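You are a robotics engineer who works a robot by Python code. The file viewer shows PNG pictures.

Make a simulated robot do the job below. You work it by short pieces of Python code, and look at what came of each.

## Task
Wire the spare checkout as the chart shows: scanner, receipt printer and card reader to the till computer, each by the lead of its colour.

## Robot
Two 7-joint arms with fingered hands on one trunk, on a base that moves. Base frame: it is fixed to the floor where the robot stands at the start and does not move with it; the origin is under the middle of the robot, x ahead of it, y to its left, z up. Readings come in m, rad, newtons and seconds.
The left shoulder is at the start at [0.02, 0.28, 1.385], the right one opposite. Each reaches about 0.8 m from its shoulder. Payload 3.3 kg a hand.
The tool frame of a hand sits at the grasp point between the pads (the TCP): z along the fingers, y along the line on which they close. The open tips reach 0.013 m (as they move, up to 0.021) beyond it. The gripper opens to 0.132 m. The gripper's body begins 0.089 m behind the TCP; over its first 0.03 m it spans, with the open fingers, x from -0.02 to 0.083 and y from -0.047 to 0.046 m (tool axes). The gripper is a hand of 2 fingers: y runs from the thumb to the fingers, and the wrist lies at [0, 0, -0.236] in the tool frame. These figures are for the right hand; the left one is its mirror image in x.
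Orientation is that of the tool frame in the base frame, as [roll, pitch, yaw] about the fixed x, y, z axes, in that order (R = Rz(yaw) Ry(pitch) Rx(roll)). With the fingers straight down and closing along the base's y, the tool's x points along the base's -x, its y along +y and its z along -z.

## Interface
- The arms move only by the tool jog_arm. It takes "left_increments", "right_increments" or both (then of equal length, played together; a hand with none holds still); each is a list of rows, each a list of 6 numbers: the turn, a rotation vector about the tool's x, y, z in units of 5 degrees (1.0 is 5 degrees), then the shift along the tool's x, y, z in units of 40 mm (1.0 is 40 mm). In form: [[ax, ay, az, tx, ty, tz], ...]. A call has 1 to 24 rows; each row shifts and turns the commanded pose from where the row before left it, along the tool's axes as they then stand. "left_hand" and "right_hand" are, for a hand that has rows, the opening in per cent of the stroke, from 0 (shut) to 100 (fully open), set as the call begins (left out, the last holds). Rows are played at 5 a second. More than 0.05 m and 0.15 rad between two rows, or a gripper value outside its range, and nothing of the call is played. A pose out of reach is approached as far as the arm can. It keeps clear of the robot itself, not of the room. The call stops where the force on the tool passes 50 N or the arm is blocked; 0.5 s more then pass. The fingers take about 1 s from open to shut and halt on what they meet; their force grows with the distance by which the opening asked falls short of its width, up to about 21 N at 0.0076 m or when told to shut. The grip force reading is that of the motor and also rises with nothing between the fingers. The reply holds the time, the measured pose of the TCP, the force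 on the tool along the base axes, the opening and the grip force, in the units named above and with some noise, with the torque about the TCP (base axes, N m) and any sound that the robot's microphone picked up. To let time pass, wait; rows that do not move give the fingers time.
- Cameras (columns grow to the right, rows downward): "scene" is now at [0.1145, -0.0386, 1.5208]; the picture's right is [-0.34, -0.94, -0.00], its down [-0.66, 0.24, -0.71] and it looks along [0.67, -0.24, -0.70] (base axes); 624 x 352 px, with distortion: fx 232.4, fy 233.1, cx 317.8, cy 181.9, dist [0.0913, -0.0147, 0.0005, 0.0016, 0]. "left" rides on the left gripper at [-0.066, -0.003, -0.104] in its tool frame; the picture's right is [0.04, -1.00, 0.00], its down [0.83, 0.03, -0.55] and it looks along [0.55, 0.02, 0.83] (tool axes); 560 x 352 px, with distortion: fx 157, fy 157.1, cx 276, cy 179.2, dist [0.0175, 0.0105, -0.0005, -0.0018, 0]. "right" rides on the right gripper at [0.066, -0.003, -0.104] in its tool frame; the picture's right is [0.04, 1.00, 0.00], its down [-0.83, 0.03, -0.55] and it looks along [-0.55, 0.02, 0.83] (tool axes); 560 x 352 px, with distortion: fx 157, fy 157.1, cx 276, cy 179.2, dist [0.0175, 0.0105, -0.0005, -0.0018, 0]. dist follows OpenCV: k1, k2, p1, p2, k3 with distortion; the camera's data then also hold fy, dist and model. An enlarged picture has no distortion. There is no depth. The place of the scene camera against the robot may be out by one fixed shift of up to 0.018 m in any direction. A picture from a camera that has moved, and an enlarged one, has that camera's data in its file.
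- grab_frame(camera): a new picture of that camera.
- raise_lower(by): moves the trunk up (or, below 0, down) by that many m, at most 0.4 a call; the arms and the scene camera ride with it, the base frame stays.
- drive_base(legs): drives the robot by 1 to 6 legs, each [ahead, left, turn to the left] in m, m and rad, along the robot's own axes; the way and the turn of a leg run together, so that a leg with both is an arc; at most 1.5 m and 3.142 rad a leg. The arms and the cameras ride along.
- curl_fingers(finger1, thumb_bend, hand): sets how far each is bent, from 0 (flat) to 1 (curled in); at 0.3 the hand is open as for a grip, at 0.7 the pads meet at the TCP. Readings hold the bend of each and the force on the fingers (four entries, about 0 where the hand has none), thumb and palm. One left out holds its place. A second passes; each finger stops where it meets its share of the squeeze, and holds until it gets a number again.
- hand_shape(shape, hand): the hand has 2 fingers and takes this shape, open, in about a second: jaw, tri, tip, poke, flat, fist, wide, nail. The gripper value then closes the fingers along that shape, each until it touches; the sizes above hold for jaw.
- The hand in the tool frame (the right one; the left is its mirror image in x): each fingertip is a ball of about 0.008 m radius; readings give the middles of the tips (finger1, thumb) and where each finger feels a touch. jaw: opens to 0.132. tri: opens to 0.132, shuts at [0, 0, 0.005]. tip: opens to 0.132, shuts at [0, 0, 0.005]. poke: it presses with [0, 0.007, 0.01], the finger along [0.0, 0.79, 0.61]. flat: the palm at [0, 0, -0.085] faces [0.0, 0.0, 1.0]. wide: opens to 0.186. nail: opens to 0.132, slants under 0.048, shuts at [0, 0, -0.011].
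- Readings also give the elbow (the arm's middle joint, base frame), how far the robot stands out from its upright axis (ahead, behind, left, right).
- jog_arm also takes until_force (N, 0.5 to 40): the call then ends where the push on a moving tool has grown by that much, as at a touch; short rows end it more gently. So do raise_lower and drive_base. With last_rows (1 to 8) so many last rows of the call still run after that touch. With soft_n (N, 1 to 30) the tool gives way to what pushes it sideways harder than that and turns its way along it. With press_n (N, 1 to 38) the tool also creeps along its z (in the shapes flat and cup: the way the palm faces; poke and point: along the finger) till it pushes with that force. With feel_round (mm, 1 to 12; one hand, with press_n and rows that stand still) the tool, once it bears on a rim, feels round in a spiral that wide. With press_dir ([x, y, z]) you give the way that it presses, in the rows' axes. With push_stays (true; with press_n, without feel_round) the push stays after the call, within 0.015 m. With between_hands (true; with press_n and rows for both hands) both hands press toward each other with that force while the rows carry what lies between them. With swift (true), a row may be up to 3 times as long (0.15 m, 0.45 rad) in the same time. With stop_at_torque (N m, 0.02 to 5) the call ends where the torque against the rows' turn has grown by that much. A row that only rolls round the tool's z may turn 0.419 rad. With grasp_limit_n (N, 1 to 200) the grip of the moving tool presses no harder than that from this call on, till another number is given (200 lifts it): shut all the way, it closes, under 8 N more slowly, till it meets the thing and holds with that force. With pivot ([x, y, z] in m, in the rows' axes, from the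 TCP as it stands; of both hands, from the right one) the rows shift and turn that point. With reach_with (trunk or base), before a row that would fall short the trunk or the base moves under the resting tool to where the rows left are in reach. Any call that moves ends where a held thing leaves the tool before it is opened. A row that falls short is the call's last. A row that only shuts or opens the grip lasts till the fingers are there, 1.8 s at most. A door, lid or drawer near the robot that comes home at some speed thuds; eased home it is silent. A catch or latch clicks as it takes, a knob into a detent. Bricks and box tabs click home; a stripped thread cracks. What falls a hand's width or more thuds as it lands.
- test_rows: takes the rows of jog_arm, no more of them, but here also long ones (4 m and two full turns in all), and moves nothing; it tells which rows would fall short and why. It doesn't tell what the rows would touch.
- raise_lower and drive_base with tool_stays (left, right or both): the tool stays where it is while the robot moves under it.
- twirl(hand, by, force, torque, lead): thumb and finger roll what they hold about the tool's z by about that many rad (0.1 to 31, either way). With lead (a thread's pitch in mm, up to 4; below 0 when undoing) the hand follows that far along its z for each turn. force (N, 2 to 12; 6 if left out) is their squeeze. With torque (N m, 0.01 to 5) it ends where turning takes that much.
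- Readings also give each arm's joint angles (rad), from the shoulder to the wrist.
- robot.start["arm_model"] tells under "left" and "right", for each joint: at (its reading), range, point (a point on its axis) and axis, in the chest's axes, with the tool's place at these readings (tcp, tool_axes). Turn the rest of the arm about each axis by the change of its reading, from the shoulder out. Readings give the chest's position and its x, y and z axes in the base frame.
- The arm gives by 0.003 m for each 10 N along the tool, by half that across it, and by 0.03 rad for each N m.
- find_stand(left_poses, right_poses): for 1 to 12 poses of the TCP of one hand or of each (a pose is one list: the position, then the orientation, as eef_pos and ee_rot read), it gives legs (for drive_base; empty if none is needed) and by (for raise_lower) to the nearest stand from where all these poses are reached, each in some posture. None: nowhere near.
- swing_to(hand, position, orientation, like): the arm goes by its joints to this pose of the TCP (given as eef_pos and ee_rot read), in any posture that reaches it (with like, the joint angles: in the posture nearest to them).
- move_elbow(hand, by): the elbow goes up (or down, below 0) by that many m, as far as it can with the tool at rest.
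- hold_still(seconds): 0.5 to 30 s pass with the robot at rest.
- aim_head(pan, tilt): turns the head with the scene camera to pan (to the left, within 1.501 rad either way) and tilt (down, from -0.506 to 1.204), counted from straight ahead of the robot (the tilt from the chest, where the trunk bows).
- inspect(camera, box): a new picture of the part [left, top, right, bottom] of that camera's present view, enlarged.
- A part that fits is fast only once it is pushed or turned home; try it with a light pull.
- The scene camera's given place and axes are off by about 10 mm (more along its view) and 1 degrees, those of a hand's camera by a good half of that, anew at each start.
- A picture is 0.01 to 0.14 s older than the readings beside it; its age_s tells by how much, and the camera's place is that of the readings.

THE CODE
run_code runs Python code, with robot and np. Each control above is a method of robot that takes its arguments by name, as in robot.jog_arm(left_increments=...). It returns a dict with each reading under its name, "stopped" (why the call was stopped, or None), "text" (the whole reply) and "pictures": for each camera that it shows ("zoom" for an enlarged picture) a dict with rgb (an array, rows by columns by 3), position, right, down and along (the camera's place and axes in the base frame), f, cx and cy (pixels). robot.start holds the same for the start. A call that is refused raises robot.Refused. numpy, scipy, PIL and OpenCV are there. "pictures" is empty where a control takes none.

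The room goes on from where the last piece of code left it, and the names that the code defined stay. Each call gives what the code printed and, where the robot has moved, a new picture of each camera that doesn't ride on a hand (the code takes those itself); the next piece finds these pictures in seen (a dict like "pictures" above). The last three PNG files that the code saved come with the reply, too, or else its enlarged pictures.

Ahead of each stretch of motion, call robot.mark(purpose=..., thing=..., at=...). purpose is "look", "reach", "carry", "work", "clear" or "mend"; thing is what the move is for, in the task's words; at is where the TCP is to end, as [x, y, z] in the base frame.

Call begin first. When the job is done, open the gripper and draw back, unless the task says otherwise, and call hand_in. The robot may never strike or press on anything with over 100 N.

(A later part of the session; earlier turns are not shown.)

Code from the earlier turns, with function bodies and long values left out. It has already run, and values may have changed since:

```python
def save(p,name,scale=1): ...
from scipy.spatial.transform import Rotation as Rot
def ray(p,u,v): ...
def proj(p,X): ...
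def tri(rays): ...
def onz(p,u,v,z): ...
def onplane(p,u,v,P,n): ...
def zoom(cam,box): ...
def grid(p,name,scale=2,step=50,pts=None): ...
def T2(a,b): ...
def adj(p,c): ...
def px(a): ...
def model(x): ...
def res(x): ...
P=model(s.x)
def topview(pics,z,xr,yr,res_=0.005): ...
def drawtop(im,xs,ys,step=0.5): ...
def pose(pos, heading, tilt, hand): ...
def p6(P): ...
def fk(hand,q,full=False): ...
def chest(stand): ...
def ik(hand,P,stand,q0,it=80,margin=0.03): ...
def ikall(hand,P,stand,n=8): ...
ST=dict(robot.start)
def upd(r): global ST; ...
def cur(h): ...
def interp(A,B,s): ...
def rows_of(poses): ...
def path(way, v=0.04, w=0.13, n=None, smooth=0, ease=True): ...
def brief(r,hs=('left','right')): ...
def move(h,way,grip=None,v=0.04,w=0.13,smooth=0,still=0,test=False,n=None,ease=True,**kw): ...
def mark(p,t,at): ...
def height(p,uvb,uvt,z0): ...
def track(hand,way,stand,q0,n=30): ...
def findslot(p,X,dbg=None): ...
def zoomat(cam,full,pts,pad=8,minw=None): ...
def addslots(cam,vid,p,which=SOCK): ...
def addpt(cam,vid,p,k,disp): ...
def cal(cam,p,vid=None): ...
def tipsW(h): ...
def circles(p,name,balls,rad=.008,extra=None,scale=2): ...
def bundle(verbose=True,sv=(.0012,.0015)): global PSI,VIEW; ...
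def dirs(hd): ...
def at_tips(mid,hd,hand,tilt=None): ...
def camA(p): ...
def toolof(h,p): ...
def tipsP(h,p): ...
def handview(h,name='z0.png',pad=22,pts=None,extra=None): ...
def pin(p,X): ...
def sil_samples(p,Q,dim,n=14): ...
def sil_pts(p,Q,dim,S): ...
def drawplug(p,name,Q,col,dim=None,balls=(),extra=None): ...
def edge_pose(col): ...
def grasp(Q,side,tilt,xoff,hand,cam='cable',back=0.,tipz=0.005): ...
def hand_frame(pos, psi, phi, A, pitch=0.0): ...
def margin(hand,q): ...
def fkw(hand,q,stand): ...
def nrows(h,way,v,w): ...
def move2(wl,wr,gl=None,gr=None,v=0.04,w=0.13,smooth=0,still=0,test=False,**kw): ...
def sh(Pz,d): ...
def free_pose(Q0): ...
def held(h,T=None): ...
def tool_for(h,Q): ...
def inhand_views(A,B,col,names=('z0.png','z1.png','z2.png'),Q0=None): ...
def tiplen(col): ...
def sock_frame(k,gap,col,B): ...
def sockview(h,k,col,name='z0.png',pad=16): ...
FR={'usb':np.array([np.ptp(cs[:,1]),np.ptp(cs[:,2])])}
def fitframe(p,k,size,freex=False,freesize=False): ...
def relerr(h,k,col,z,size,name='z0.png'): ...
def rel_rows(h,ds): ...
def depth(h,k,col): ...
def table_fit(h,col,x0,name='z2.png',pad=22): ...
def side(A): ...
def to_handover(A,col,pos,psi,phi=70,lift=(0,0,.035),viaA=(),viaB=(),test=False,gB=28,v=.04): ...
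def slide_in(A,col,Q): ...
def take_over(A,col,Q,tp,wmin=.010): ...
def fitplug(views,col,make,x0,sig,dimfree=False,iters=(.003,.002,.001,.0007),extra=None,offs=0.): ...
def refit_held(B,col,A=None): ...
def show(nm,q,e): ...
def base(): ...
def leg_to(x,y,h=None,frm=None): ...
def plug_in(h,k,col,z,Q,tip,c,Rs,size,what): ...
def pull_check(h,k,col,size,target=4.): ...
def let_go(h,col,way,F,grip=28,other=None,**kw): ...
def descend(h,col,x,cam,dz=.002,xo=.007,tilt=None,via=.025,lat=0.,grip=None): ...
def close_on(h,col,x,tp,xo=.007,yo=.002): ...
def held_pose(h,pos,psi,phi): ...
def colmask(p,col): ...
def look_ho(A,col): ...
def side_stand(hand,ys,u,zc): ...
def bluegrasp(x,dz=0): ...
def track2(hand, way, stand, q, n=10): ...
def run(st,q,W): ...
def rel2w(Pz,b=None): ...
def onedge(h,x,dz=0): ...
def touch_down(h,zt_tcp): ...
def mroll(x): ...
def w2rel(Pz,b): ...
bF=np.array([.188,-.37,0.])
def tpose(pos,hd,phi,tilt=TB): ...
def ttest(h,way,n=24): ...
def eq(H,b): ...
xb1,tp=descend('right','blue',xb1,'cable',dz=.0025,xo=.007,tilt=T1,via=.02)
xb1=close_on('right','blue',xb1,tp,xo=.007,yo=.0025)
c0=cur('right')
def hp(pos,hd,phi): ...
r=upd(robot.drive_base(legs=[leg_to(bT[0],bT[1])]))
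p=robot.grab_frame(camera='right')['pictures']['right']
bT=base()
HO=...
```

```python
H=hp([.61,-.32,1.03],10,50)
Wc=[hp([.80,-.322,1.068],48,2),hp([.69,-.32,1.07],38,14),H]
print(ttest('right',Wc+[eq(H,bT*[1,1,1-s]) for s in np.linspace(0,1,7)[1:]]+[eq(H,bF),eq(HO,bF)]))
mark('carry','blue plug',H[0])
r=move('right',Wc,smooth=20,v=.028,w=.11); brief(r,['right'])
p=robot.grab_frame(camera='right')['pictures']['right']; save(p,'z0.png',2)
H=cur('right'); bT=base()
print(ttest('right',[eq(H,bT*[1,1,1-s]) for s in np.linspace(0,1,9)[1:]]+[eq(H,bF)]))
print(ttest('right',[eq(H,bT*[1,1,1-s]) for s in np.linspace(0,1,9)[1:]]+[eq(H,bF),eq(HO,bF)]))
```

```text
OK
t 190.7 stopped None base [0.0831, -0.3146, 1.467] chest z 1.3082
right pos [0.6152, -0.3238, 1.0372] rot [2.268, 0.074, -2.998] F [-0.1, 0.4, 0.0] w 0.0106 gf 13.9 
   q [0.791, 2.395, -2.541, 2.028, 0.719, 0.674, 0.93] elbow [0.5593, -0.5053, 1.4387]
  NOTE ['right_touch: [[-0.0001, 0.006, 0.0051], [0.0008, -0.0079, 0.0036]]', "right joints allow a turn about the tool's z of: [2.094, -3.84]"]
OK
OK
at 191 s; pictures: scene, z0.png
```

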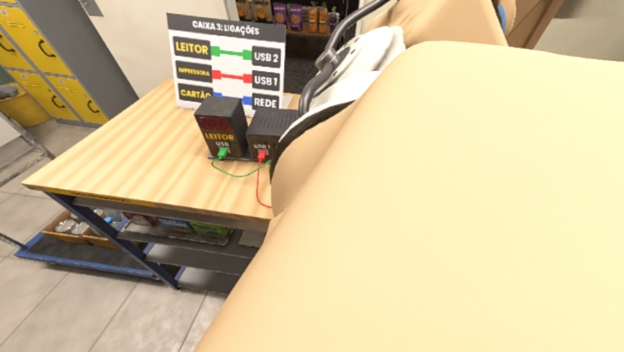

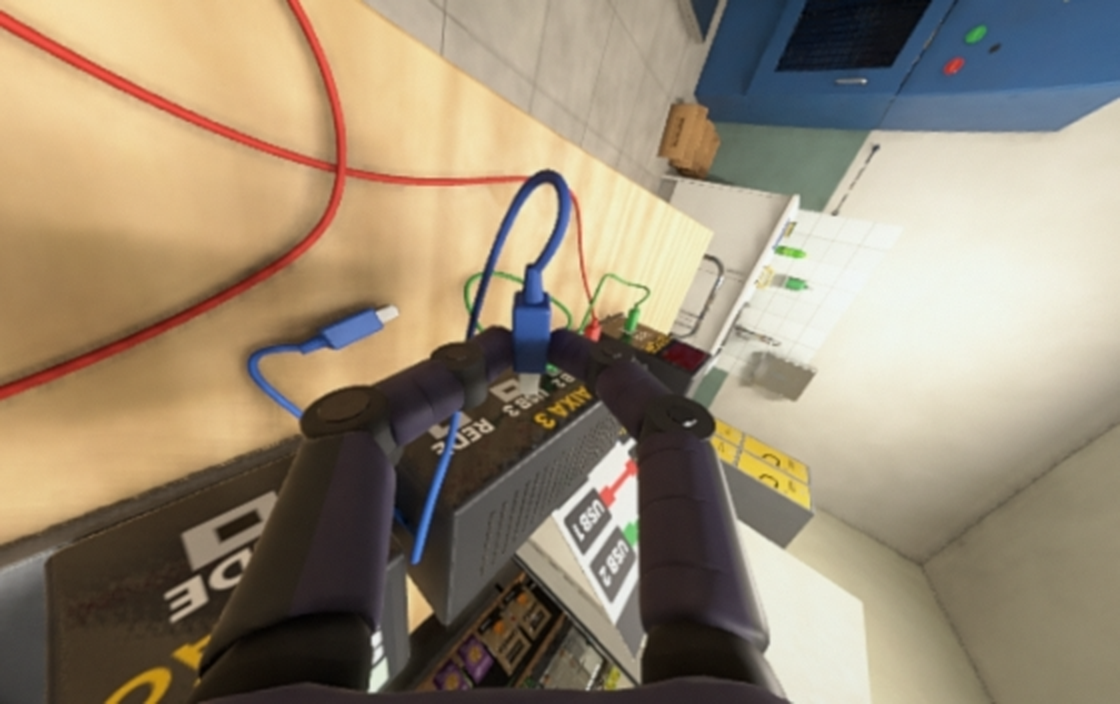

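```python
b=base()
mark('carry','blue plug',cur('right')[0])
r=upd(robot.drive_base(legs=[[0.,0.,float(-b[2])],leg_to(.188,-.37,None,[b[0],b[1],0.])],tool_stays='right')); brief(r)
p=robot.grab_frame(camera='right')['pictures']['right']; save(p,'z0.png',2)
p=robot.grab_frame(camera='left')['pictures']['left']; save(p,'z1.png',2)
```

```text
t 195.2 stopped None base [0.0891, -0.3171, 0.951] chest z 1.3096
left pos [0.099, 0.1151, 1.06] rot [3.139, -0.451, 0.599] F [-1.0, -0.1, 0.7] w 0.0384 gf 0.1 
   q [1.669, 0.887, -1.501, 2.478, -1.461, -0.281, 1.229] elbow [-0.1779, 0.1522, 1.3296]
right pos [0.6155, -0.3211, 1.037] rot [2.265, 0.076, -3.0] F [-0.4, -0.1, 0.2] w 0.0106 gf 14.1 
   q [0.454, 1.981, -1.321, 2.108, 0.117, 0.374, 1.072] elbow [0.5321, -0.6506, 1.3934]
  NOTE ['right_touch: [[0.0, 0.0065, 0.0054], [0.0, -0.0077, 0.0038]]', 'cut short: leg 1']
at 195 s; pictures: scene, z0.png, z1.png
```

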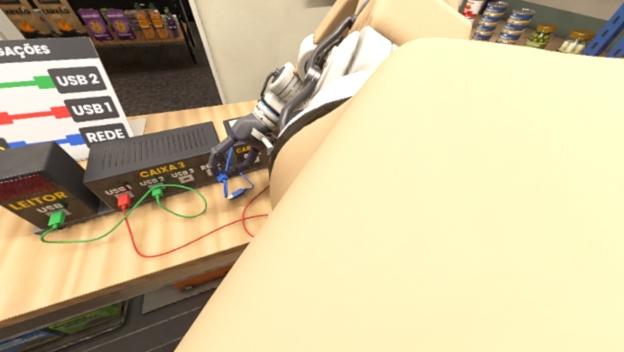

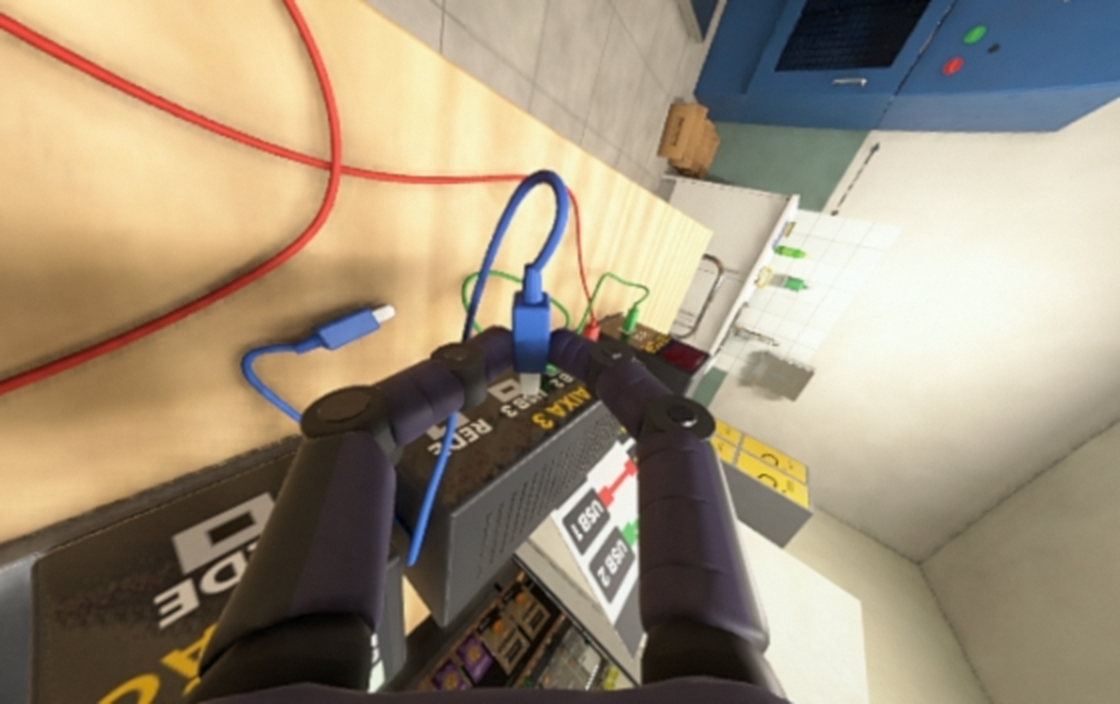

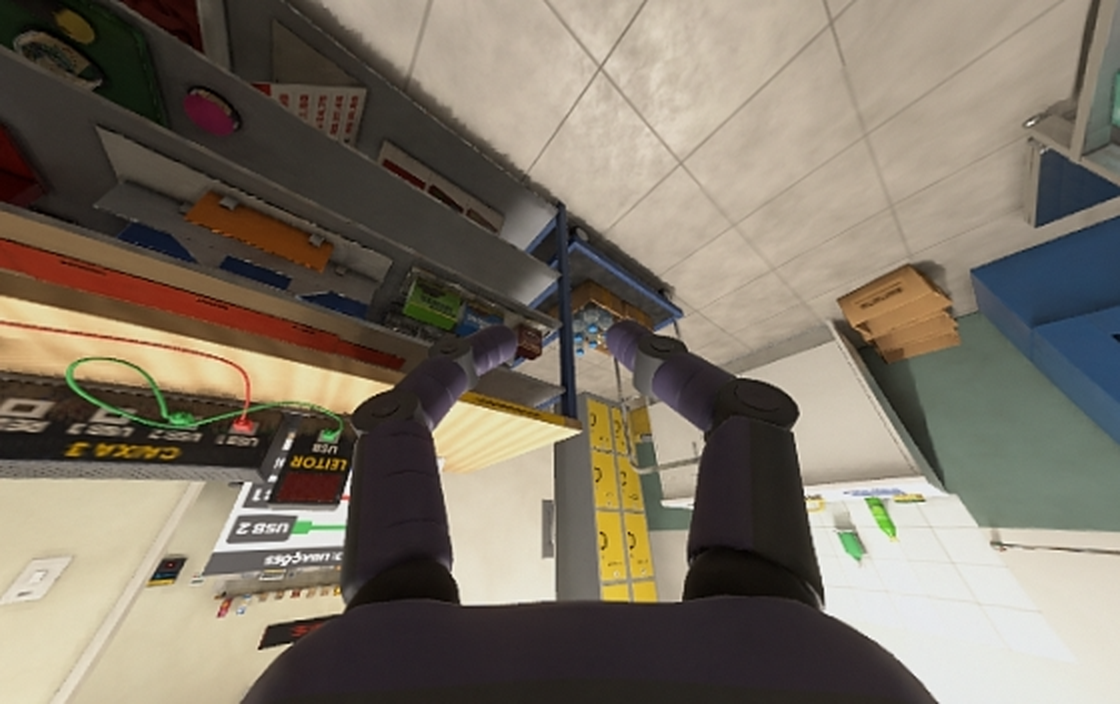

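```python
print([l for l in r['text'].split('\n') if 'short' in l or 'stop' in l])
def nullscan(hand,Pz,st,q,step=.12,n=22):
    out=[]
    for sg in(1,-1):
        qq=np.array(q,float); prev=None; L=[]
        for i in range(n):
            T,A,pts,axs=fk(hand,qq,True); J=np.vstack([np.cross(axs,T-pts).T,.3*axs.T]); nv=np.linalg.svd(J)[2][-1]
            if prev is None: nv=nv*sg*np.sign(nv[0])
            elif nv@prev<0: nv=-nv
            prev=nv; q2,e=ik(hand,Pz,st,qq+nv*step,30)
            if e>.002 or np.linalg.norm(q2-qq)<step*.3: break
            qq=q2; c,Rc=chest(st); L.append((qq,c+Rc@fk(hand,qq,True)[2][3]))
        out=out+L if sg==-1 else L[::-1]
    return out
b=base(); st=(b[0],b[1],b[2],1.3096); H=cur('right')
for qq,el in nullscan('right',H,st,ST['right_joint angles'],.2): print(qq.round(2),el.round(3))
print(ttest('right',[eq(H,b*[1,1,1-s]) for s in np.linspace(0,1,9)[1:]]+[eq(H,bF)]))
```

```text
['cut short: leg 1']
[ 2.6   2.28 -2.16  2.03 -1.44  0.18  0.75] [ 0.478 -0.66   1.155]
[ 2.54  2.26 -2.17  2.04 -1.37  0.19  0.76] [ 0.478 -0.667  1.165]
[ 2.41  2.21 -2.16  2.05 -1.23  0.23  0.78] [ 0.479 -0.68   1.186]
[ 2.28  2.16 -2.15  2.06 -1.1   0.26  0.81] [ 0.481 -0.69   1.207]
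[ 2.14  2.11 -2.12  2.07 -0.98  0.28  0.83] [ 0.484 -0.697  1.229]
[ 1.99  2.07 -2.08  2.08 -0.85  0.3   0.85] [ 0.487 -0.701  1.25 ]
[ 1.84  2.04 -2.03  2.09 -0.74  0.32  0.88] [ 0.491 -0.702  1.27 ]
[ 1.69  2.01 -1.97  2.09 -0.63  0.33  0.9 ] [ 0.496 -0.702  1.288]
[ 1.54  1.99 -1.9   2.1  -0.53  0.34  0.92] [ 0.501 -0.7    1.305]
[ 1.39  1.97 -1.82  2.1  -0.43  0.35  0.95] [ 0.505 -0.696  1.32 ]
[ 1.23  1.96 -1.74  2.1  -0.34  0.36  0.97] [ 0.51  -0.691  1.335]
[ 1.07  1.95 -1.66  2.1  -0.25  0.36  0.99] [ 0.515 -0.685  1.348]
[ 0.92  1.95 -1.58  2.1  -0.16  0.37  1.01] [ 0.521 -0.678  1.361]
[ 0.76  1.95 -1.49  2.11 -0.07  0.37  1.03] [ 0.526 -0.67   1.372]
[ 0.6   1.96 -1.41  2.11  0.02  0.37  1.05] [ 0.532 -0.661  1.383]
[ 0.29  1.99 -1.25  2.1   0.21  0.36  1.09] [ 0.544 -0.639  1.404]
[ 0.14  2.01 -1.19  2.1   0.32  0.36  1.11] [ 0.551 -0.625  1.412]
[-0.01  2.04 -1.13  2.1   0.43  0.35  1.14] [ 0.558 -0.609  1.42 ]
[-0.16  2.07 -1.07  2.1   0.54  0.34  1.17] [ 0.565 -0.592  1.426]
[-0.3   2.11 -1.04  2.09  0.67  0.33  1.19] [ 0.573 -0.572  1.431]
[-0.44  2.16 -1.01  2.08  0.8   0.31  1.22] [ 0.581 -0.551  1.432]
[-0.58  2.2  -0.99  2.07  0.93  0.29  1.25] [ 0.588 -0.529  1.431]
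[-0.71  2.25 -0.98  2.06  1.07  0.27  1.27] [ 0.595 -0.506  1.427]
[-0.83  2.3  -0.99  2.05  1.21  0.23  1.3 ] [ 0.601 -0.482  1.42 ]
[-0.95  2.35 -1.    2.04  1.35  0.2   1.32] [ 0.605 -0.46   1.409]
[-1.03  2.39 -1.02  2.03  1.44  0.18  1.33] [ 0.608 -0.446  1.4  ]
OK
at 195 s; pictures: scene
```

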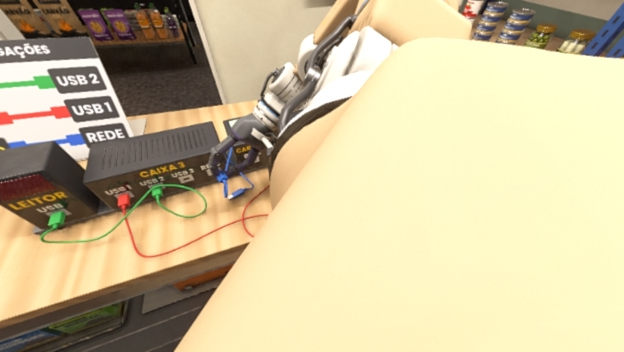

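```python
b=base()
mark('carry','blue plug',cur('right')[0])
r=upd(robot.drive_base(legs=[[0.,0.,float(-b[2])],leg_to(.188,-.37,None,[b[0],b[1],0.])],tool_stays='right')); brief(r)
```

```text
t 206.5 stopped None base [0.1854, -0.3724, -0.005] chest z 1.3098
left pos [0.5454, -0.128, 1.0591] rot [3.137, -0.452, -0.354] F [-0.1, 0.4, 0.8] w 0.0384 gf 0.1 
   q [1.67, 0.888, -1.501, 2.489, -1.463, -0.283, 1.239] elbow [0.4134, 0.1171, 1.3286]
right pos [0.6164, -0.32, 1.0363] rot [2.269, 0.077, -2.995] F [0.5, 0.4, -0.3] w 0.0106 gf 14.4 
   q [1.127, 0.169, -0.953, 1.197, -1.258, 0.024, 0.604] elbow [0.4744, -0.6782, 1.1965]
  NOTE ['right_touch: [[-0.0002, 0.0062, 0.0044], [-0.0003, -0.0078, 0.0039]]']
at 206 s; pictures: scene
```

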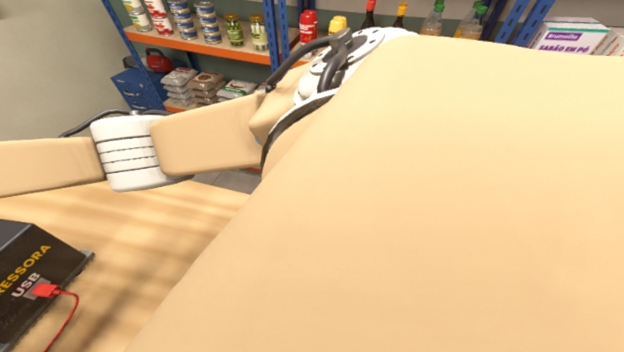

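```python
mark('look','blue lead',cur('right')[0])
r=upd(robot.aim_head(pan=0.,tilt=.85))
ps=robot.grab_frame(camera='scene')['pictures']['scene']
z=zoomat('scene',cal('scene',ps),[[.73,-.2,1.0],[.73,-.5,1.0],[.55,-.2,.9],[.55,-.5,.9]],10); save(z,'z0.png',2)
p=robot.grab_frame(camera='right')['pictures']['right']; save(p,'z1.png',2)
p=robot.grab_frame(camera='left')['pictures']['left']; save(p,'z2.png',2)
```

```text
at 208 s; pictures: scene, z0.png, z1.png, z2.png
```

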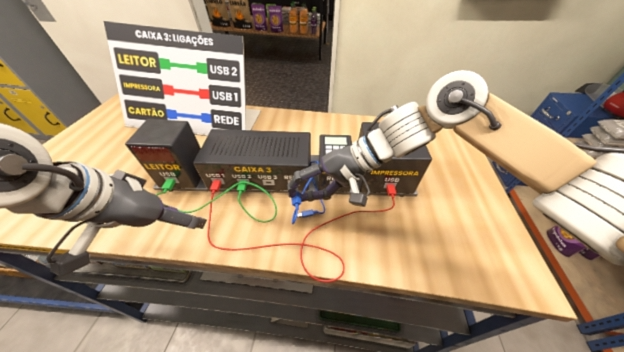

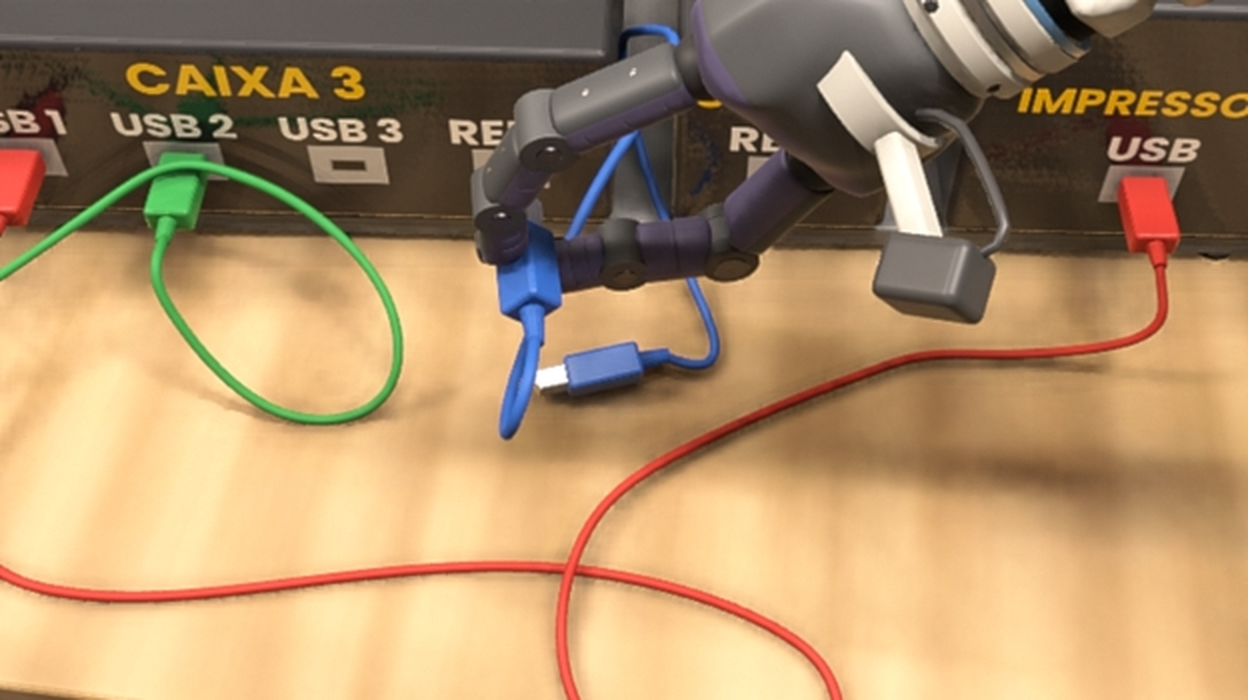

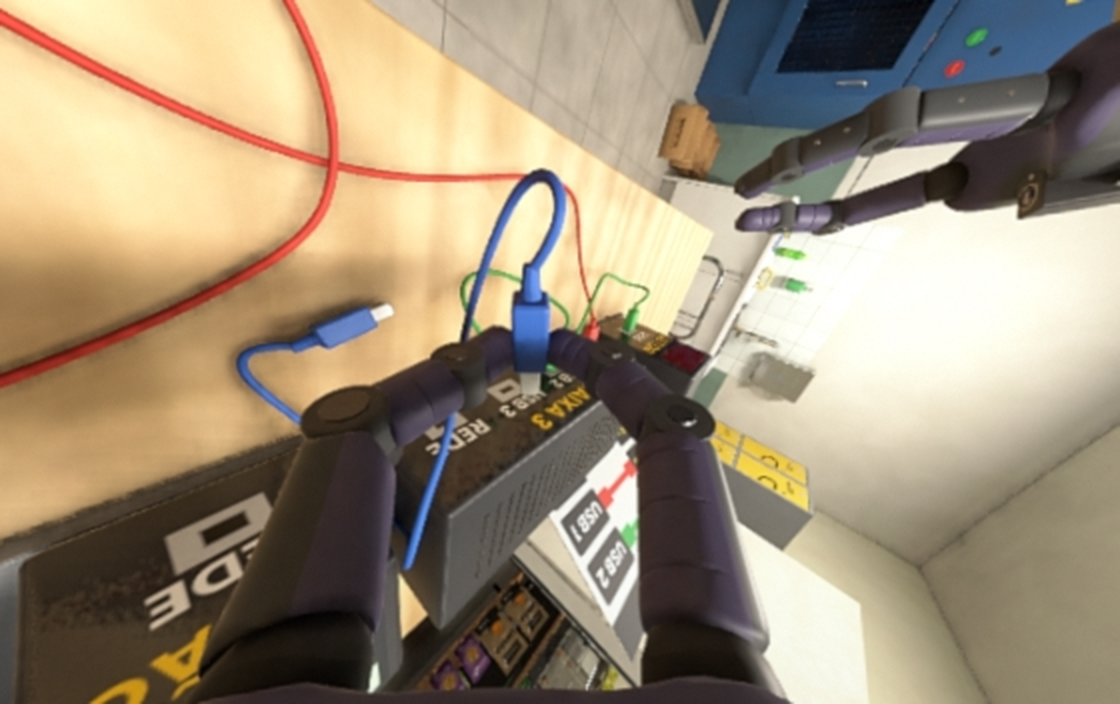

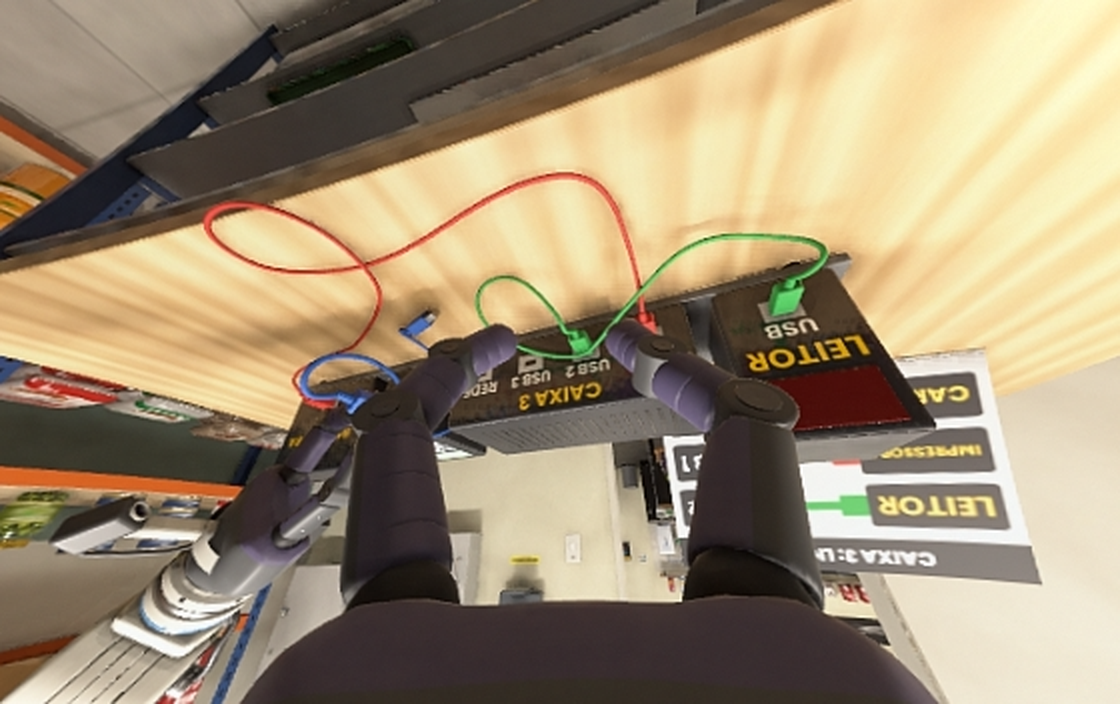

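```python
BE=np.radians(33)
for psi in (-10,-20,-30):
    for pos in ([.61,-.33,1.03],[.62,-.32,1.03]):
        HOf,sB=hand_frame(pos,np.radians(psi),np.radians(70),'right')
        a=tool_for('right',HOf); b1_=grasp(HOf,sB,BE,-.006,'left',back=.05); b2_=grasp(HOf,sB,BE,-.006,'left')
        S=sock_frame('rede',.008,'blue','left'); g=grasp(S,sB,BE,-.006,'left')
        print(psi,pos,'A:',ttest('right',[a,sh(a,-a[1][:,2]*.07)]),'| B:',ttest('left',[b1_,b2_,g,sh(g,[.025,0,0])]))
to_handover('right','blue',[.62,-.32,1.03],-15,lift=None,test=True)
print(g[0],g[1][:,2])
```

```text
-10 [0.61, -0.33, 1.03] A: OK | B: row 24: the arm would meet the other arm 0.005
-10 [0.62, -0.32, 1.03] A: OK | B: row 24: the arm would meet the other arm 0.005
-20 [0.61, -0.33, 1.03] A: OK | B: row 24: the arm would meet the other arm 0.006
-20 [0.62, -0.32, 1.03] A: OK | B: row 24: the arm would meet the other arm 0.007
-30 [0.61, -0.33, 1.03] A: OK | B: row 24: the arm would meet the other arm 0.006
-30 [0.62, -0.32, 1.03] A: OK | B: row 24: the arm would meet the other arm 0.006
6 rows: every row is in reach
left fingertips at the last pose, as now bent (base frame): [[0.586, -0.323, 1.079], [0.599, -0.275, 1.061]]
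right fingertips at the last pose, as now bent (base frame): [[0.626, -0.321, 1.043], [0.624, -0.33, 1.021]]
[ 0.6811 -0.2981  0.9533] [ 0.5446 -0.0033 -0.8387]
at 208 s; pictures: scene
```

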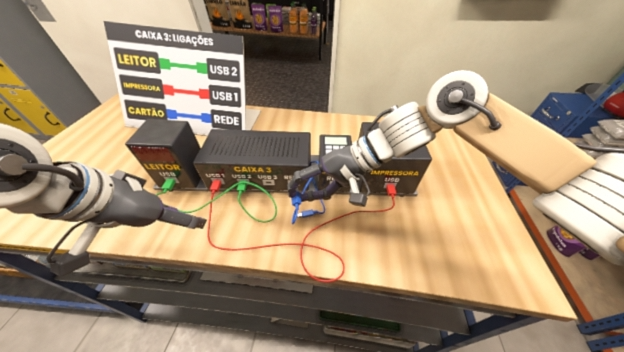

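```python
to_handover('right','blue',[.62,-.32,1.03],-15,lift=None)
Q,tp=look_ho('right','blue')
ps=robot.grab_frame(camera='scene')['pictures']['scene']
z=zoomat('scene',cal('scene',ps),[Q[0]],30); save(z,'z2.png',2)
```

```text
t 210.0 stopped None base [0.1854, -0.3723, -0.005] chest z 1.3074
left pos [0.591, -0.2969, 1.0737] rot [2.732, -0.537, -0.041] F [-0.5, -0.5, -0.2] w 0.0384 gf 0.1 
   q [1.674, 0.529, -1.616, 2.215, -1.108, -0.461, 1.447] elbow [0.4736, 0.0291, 1.3355]
right pos [0.6235, -0.3285, 1.0338] rot [1.917, 0.061, 2.821] F [0.1, 0.0, 0.2] w 0.0106 gf 14.1 
   q [0.599, 0.342, -0.737, 1.691, -0.777, -0.22, 0.679] elbow [0.3798, -0.7319, 1.0849]
  NOTE ['right_touch: [[0.0002, 0.0063, 0.0055], [0.0001, -0.0085, 0.0041]]', "left joints allow a turn about the tool's z of: [4.538, -1.571]", "right joints allow a turn about the tool's z of: [2.618, -4.538]"]
[ 0.6244 -0.3271  1.0343] [ 0.5894 -0.2955  1.0733]
fit [ 0.001  -0.0005 -0.0001 -0.0031 -0.0001  0.0127] dim  pts [49] med mm 0.094 
B tips in plug frame [array([-0.0291,  0.0245, -0.0399]), array([-0.0304, -0.0281, -0.0404])] by readings only [-0.0295 -0.0013 -0.0405]
at 210 s; pictures: scene, z0.png, z1.png, z2.png
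```

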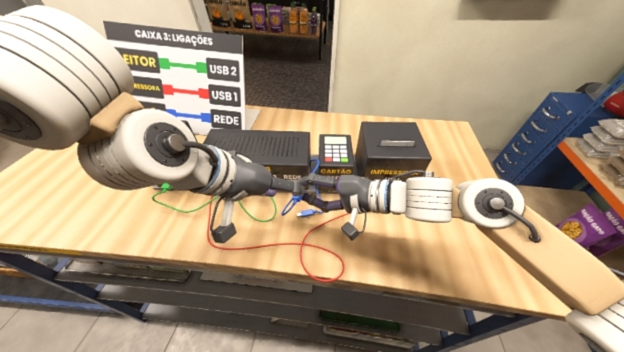

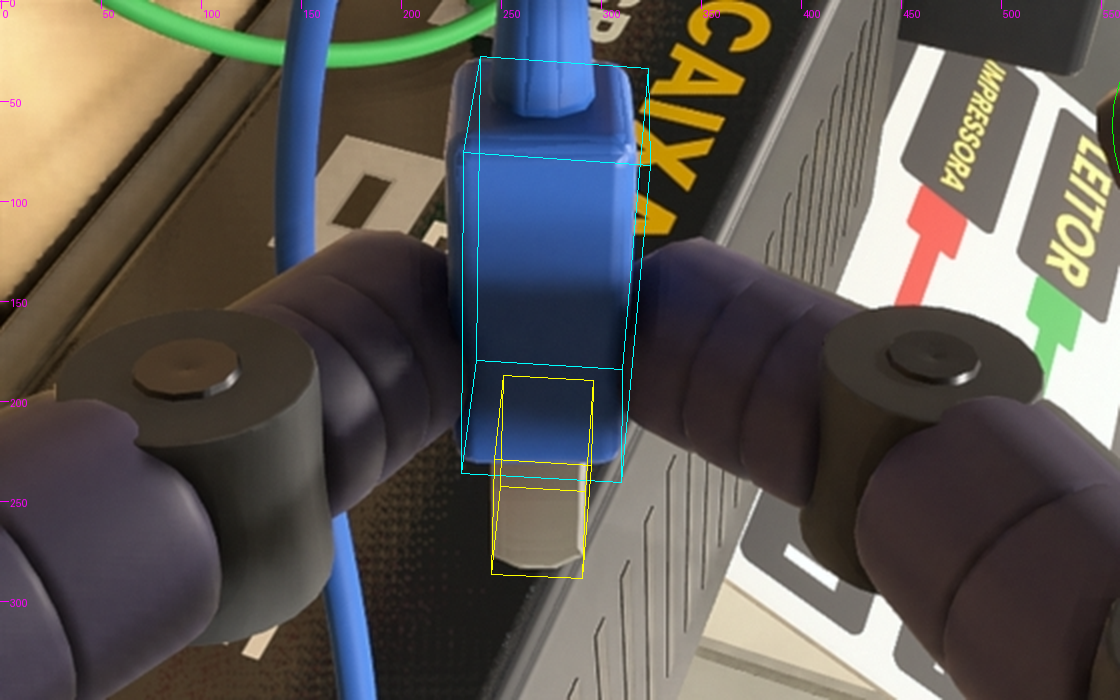

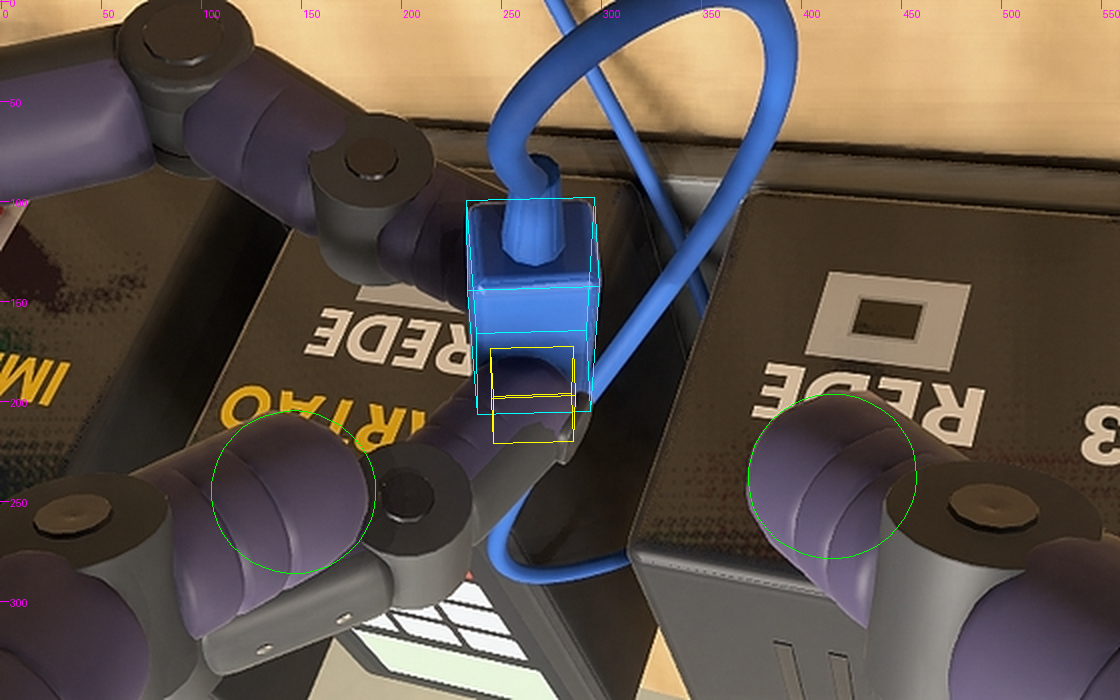

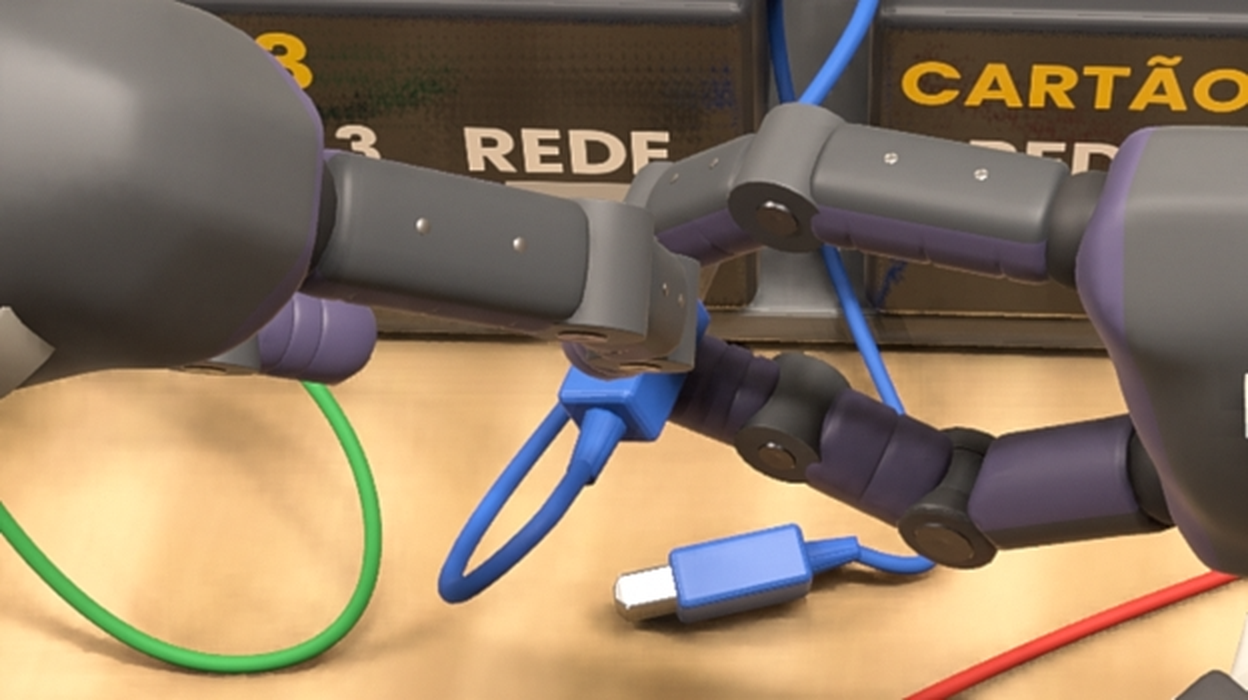

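```python
fl=robot.grab_frame(camera='left')['pictures']['left']; zz=zoomat('left',cal('left',fl),[P['rede']],24)
c,Rs,x=fitframe(cal('left',zz),'rede',np.array([.030,.026]),freesize=True); FR['rede']=x[4:6].copy()
circles(cal('left',zz),'z2.png',[],extra=[c+Rs@[0,a_*x[4]/2,b_*x[5]/2] for a_,b_ in((0,0),(1,1),(1,-1),(-1,1),(-1,-1))]+[c+Rs@[0,a_*.0117/2,b_*.008/2] for a_,b_ in((1,1),(1,-1),(-1,1),(-1,-1))])
Q,tp=slide_in('right','blue',Q); print(tp)
```

```text
frame rede [-0.     -0.0011 -0.0002  0.0022  0.03    0.0222] n 100 med 0.034
t 212.2 stopped None base [0.1854, -0.3723, -0.005] chest z 1.3074
left pos [0.609, -0.3189, 1.0362] rot [2.721, -0.542, -0.053] F [1.0, -0.7, 0.6] w 0.0384 gf 0.0 
   q [1.55, 0.473, -1.646, 2.066, -0.995, -0.536, 1.267] elbow [0.4806, 0.0159, 1.2976]
  NOTE ['right_touch: [[-0.0001, 0.0067, 0.0049], [0.0009, -0.0073, 0.0045]]', "left joints allow a turn about the tool's z of: [4.538, -1.745]"]
[ 0.61   -0.3179  1.0365]
fit [ 0.0001  0.0006 -0.     -0.0026 -0.      0.0049] dim  pts [46] med mm 0.066 
B tips in plug frame [array([-0.0059,  0.028 , -0.0018]), array([-0.0058, -0.0246, -0.0018])] by readings only [-0.0062  0.0017 -0.0012]
[-0.0058  0.0017 -0.0018]
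at 212 s; pictures: scene, z2.png, z0.png, z1.png
```

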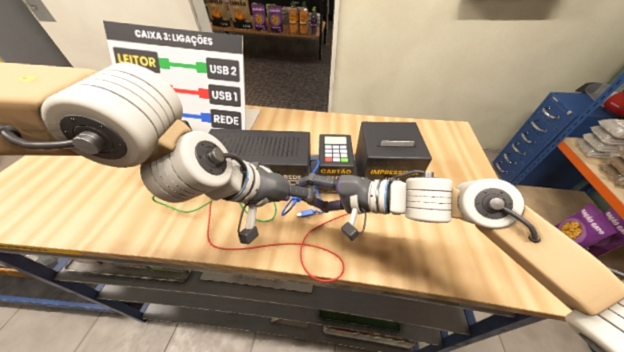

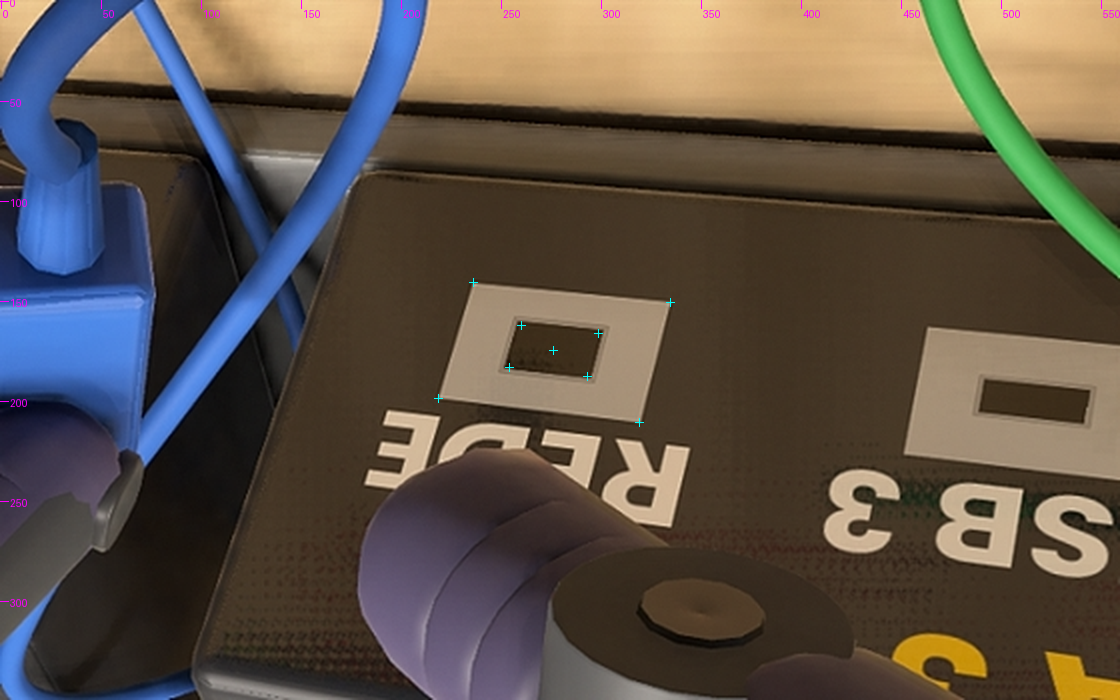

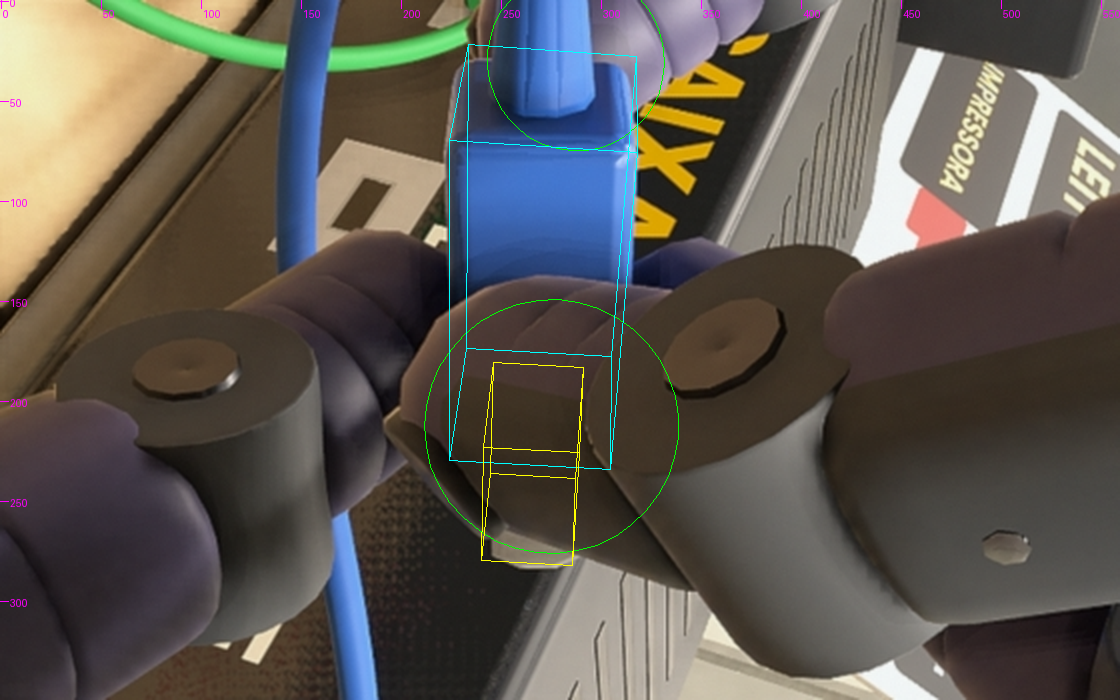

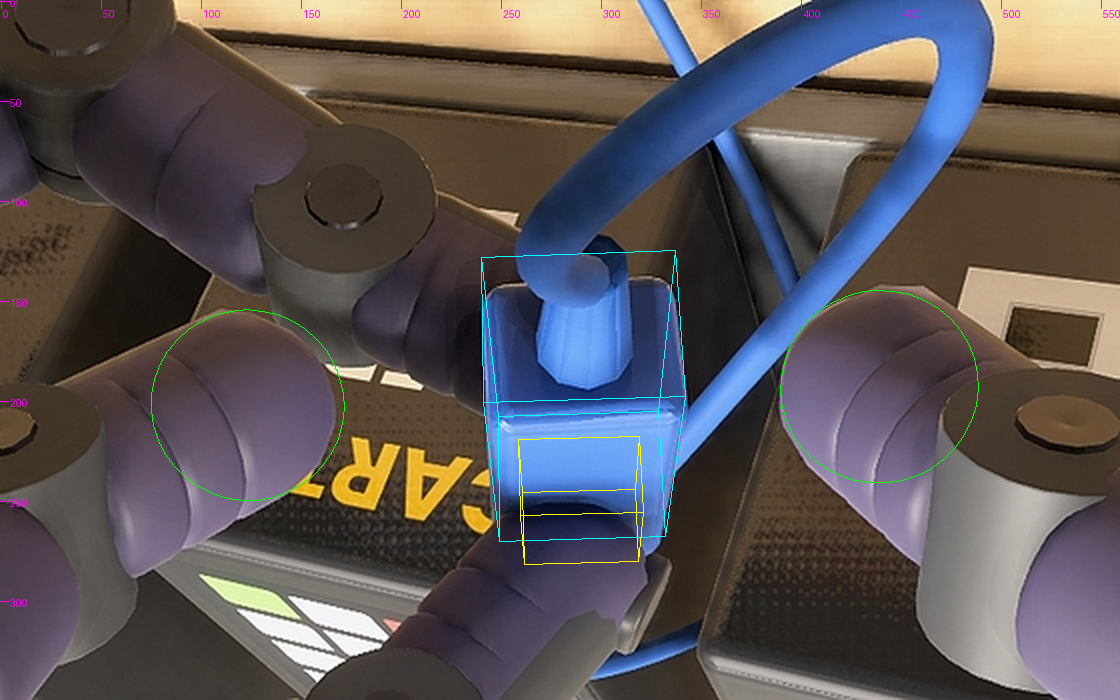

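```python
_,zb=handview('left',None,pad=24,pts=[Q[0]-Q[1][:,0]*.02]); pb=cal('left',zb)
Q0=Q; v=Q0[0]-pb['position']; v/=np.linalg.norm(v); a=Q0[1][:,1]-v*(v@Q0[1][:,1]); a/=np.linalg.norm(a); b=np.cross(v,a)
m=lambda x:(Q0[0]+a*x[0]+b*x[1]+v*x[2],Q0[1]@Rot.from_rotvec(x[3:]).as_matrix())
s=np.sign(b@pb['down'])
x,_=fitplug([pb],'blue',m,np.r_[0,s*.0015,0,0,0,0],[.003,.003,.0002,.01,.002,.015],iters=(.002,.001,.0007)); Q2=m(x)
drawplug(pb,'z1.png',Q2,'blue',balls=tipsP('left',zb))
tp2=np.mean([Q2[1].T@(a_-Q2[0]) for a_ in tipsP('left',zb)],0); print(tp2)
```

```text
fit [-0.0002 -0.0002 -0.     -0.0022 -0.0001  0.0011] dim  pts [48] med mm 0.064 
[-0.0051  0.0016 -0.0016]
at 212 s; pictures: z1.png
```

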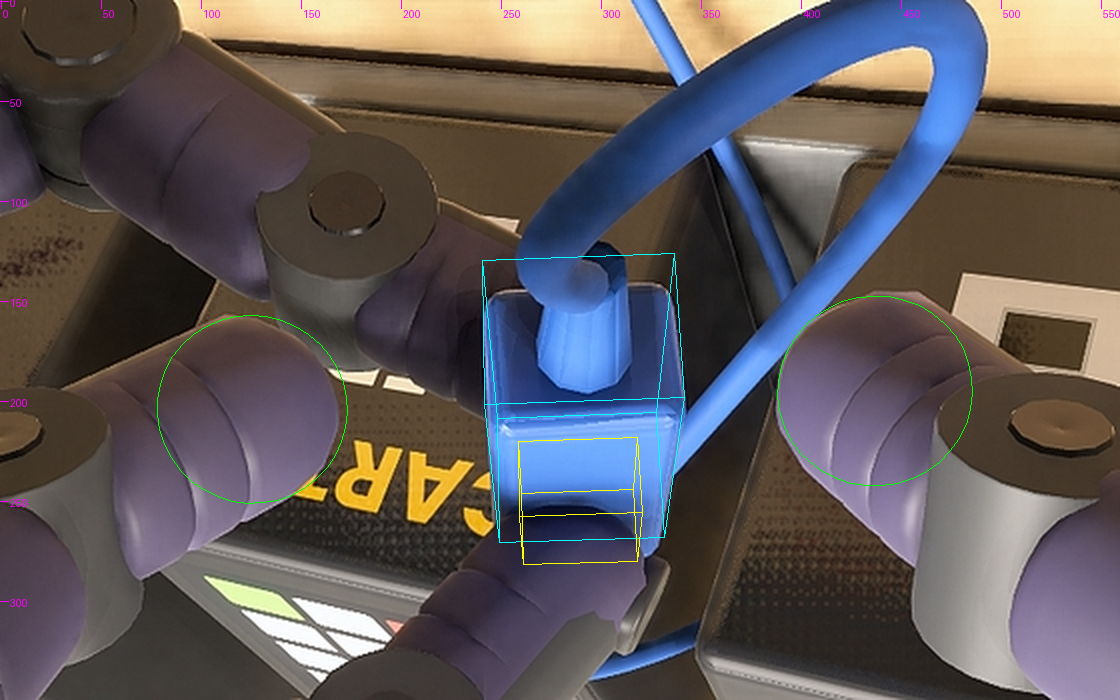

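```python
Q3=(Q2[0]+b*s*.0015,Q2[1]); tp3=np.mean([Q3[1].T@(a_-Q3[0]) for a_ in tipsP('left',zb)],0); print(tp3)
T=toolof('left',zb); Tc=cur('left'); Q3=(Tc[0]+Tc[1]@T[1].T@(Q3[0]-T[0]),Tc[1]@T[1].T@Q3[1])
take_over('right','blue',Q3,tp3)
```

```text
[-0.0058  0.0016 -0.0003]
t 214.3 stopped None base [0.1854, -0.3723, -0.005] chest z 1.3074
left pos [0.6091, -0.3192, 1.0361] rot [2.721, -0.542, -0.052] F [0.7, -1.9, -0.3] w 0.014 gf 21.3 
   q [1.55, 0.471, -1.646, 2.066, -0.993, -0.536, 1.265] elbow [0.4806, 0.0159, 1.2976]
  NOTE ['left_mean force: [0.14, -0.24, 0.29]', 'left_touch: [[-0.0002, 0.0052, 0.0052], [0.0001, -0.0108, 0.0032]]', 'right_mean force: [0.05, -0.06, -0.28]', 'right_touch: [[-0.0003, 0.0059, 0.005], [-0.0005, -0.0086, 0.0038]]', "left joints allow a turn about the tool's z of: [4.538, -1.745]"]
[18.6, 0.0, 0.1, 0.0, 18.3, 0.0] [[-0.0003, 0.0102, 0.0039], [0.0003, -0.0156, 0.0039]]
t 216.9 stopped None base [0.1854, -0.3723, -0.005] chest z 1.3074
left pos [0.609, -0.3193, 1.0362] rot [2.723, -0.543, -0.053] F [-0.3, 0.0, -0.2] w 0.0141 gf 21.0 
   q [1.55, 0.473, -1.646, 2.066, -0.995, -0.536, 1.265] elbow [0.4806, 0.0159, 1.2976]
right pos [0.6145, -0.3952, 1.0577] rot [1.918, 0.061, 2.82] F [-0.1, -0.4, -1.1] w 0.0293 gf 0.1 
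   q [0.569, 0.532, -0.628, 1.862, -0.866, -0.133, 0.803] elbow [0.3647, -0.7854, 1.1006]
  NOTE ['left_touch: [[0.0004, 0.005, 0.0042], [0.0, -0.011, 0.0034]]', "right joints allow a turn about the tool's z of: [2.443, -4.014]"]
fit [ 0.0018  0.0002 -0.0009  0.003   0.0211  0.0187] dim  pts [66, 30] med mm 0.09 [0.0009 0.001  0.0012]
(array([ 0.0062, -0.0026,  0.0085]), array([[ 0.847 , -0.0174, -0.5313],
       [ 0.0187,  0.9998, -0.0028],
       [ 0.5313, -0.0075,  0.8472]])) tips [array([-0.0078,  0.0129, -0.0005]), array([-0.0077, -0.0129, -0.0007])]
at 217 s; pictures: scene, z0.png, z1.png
```

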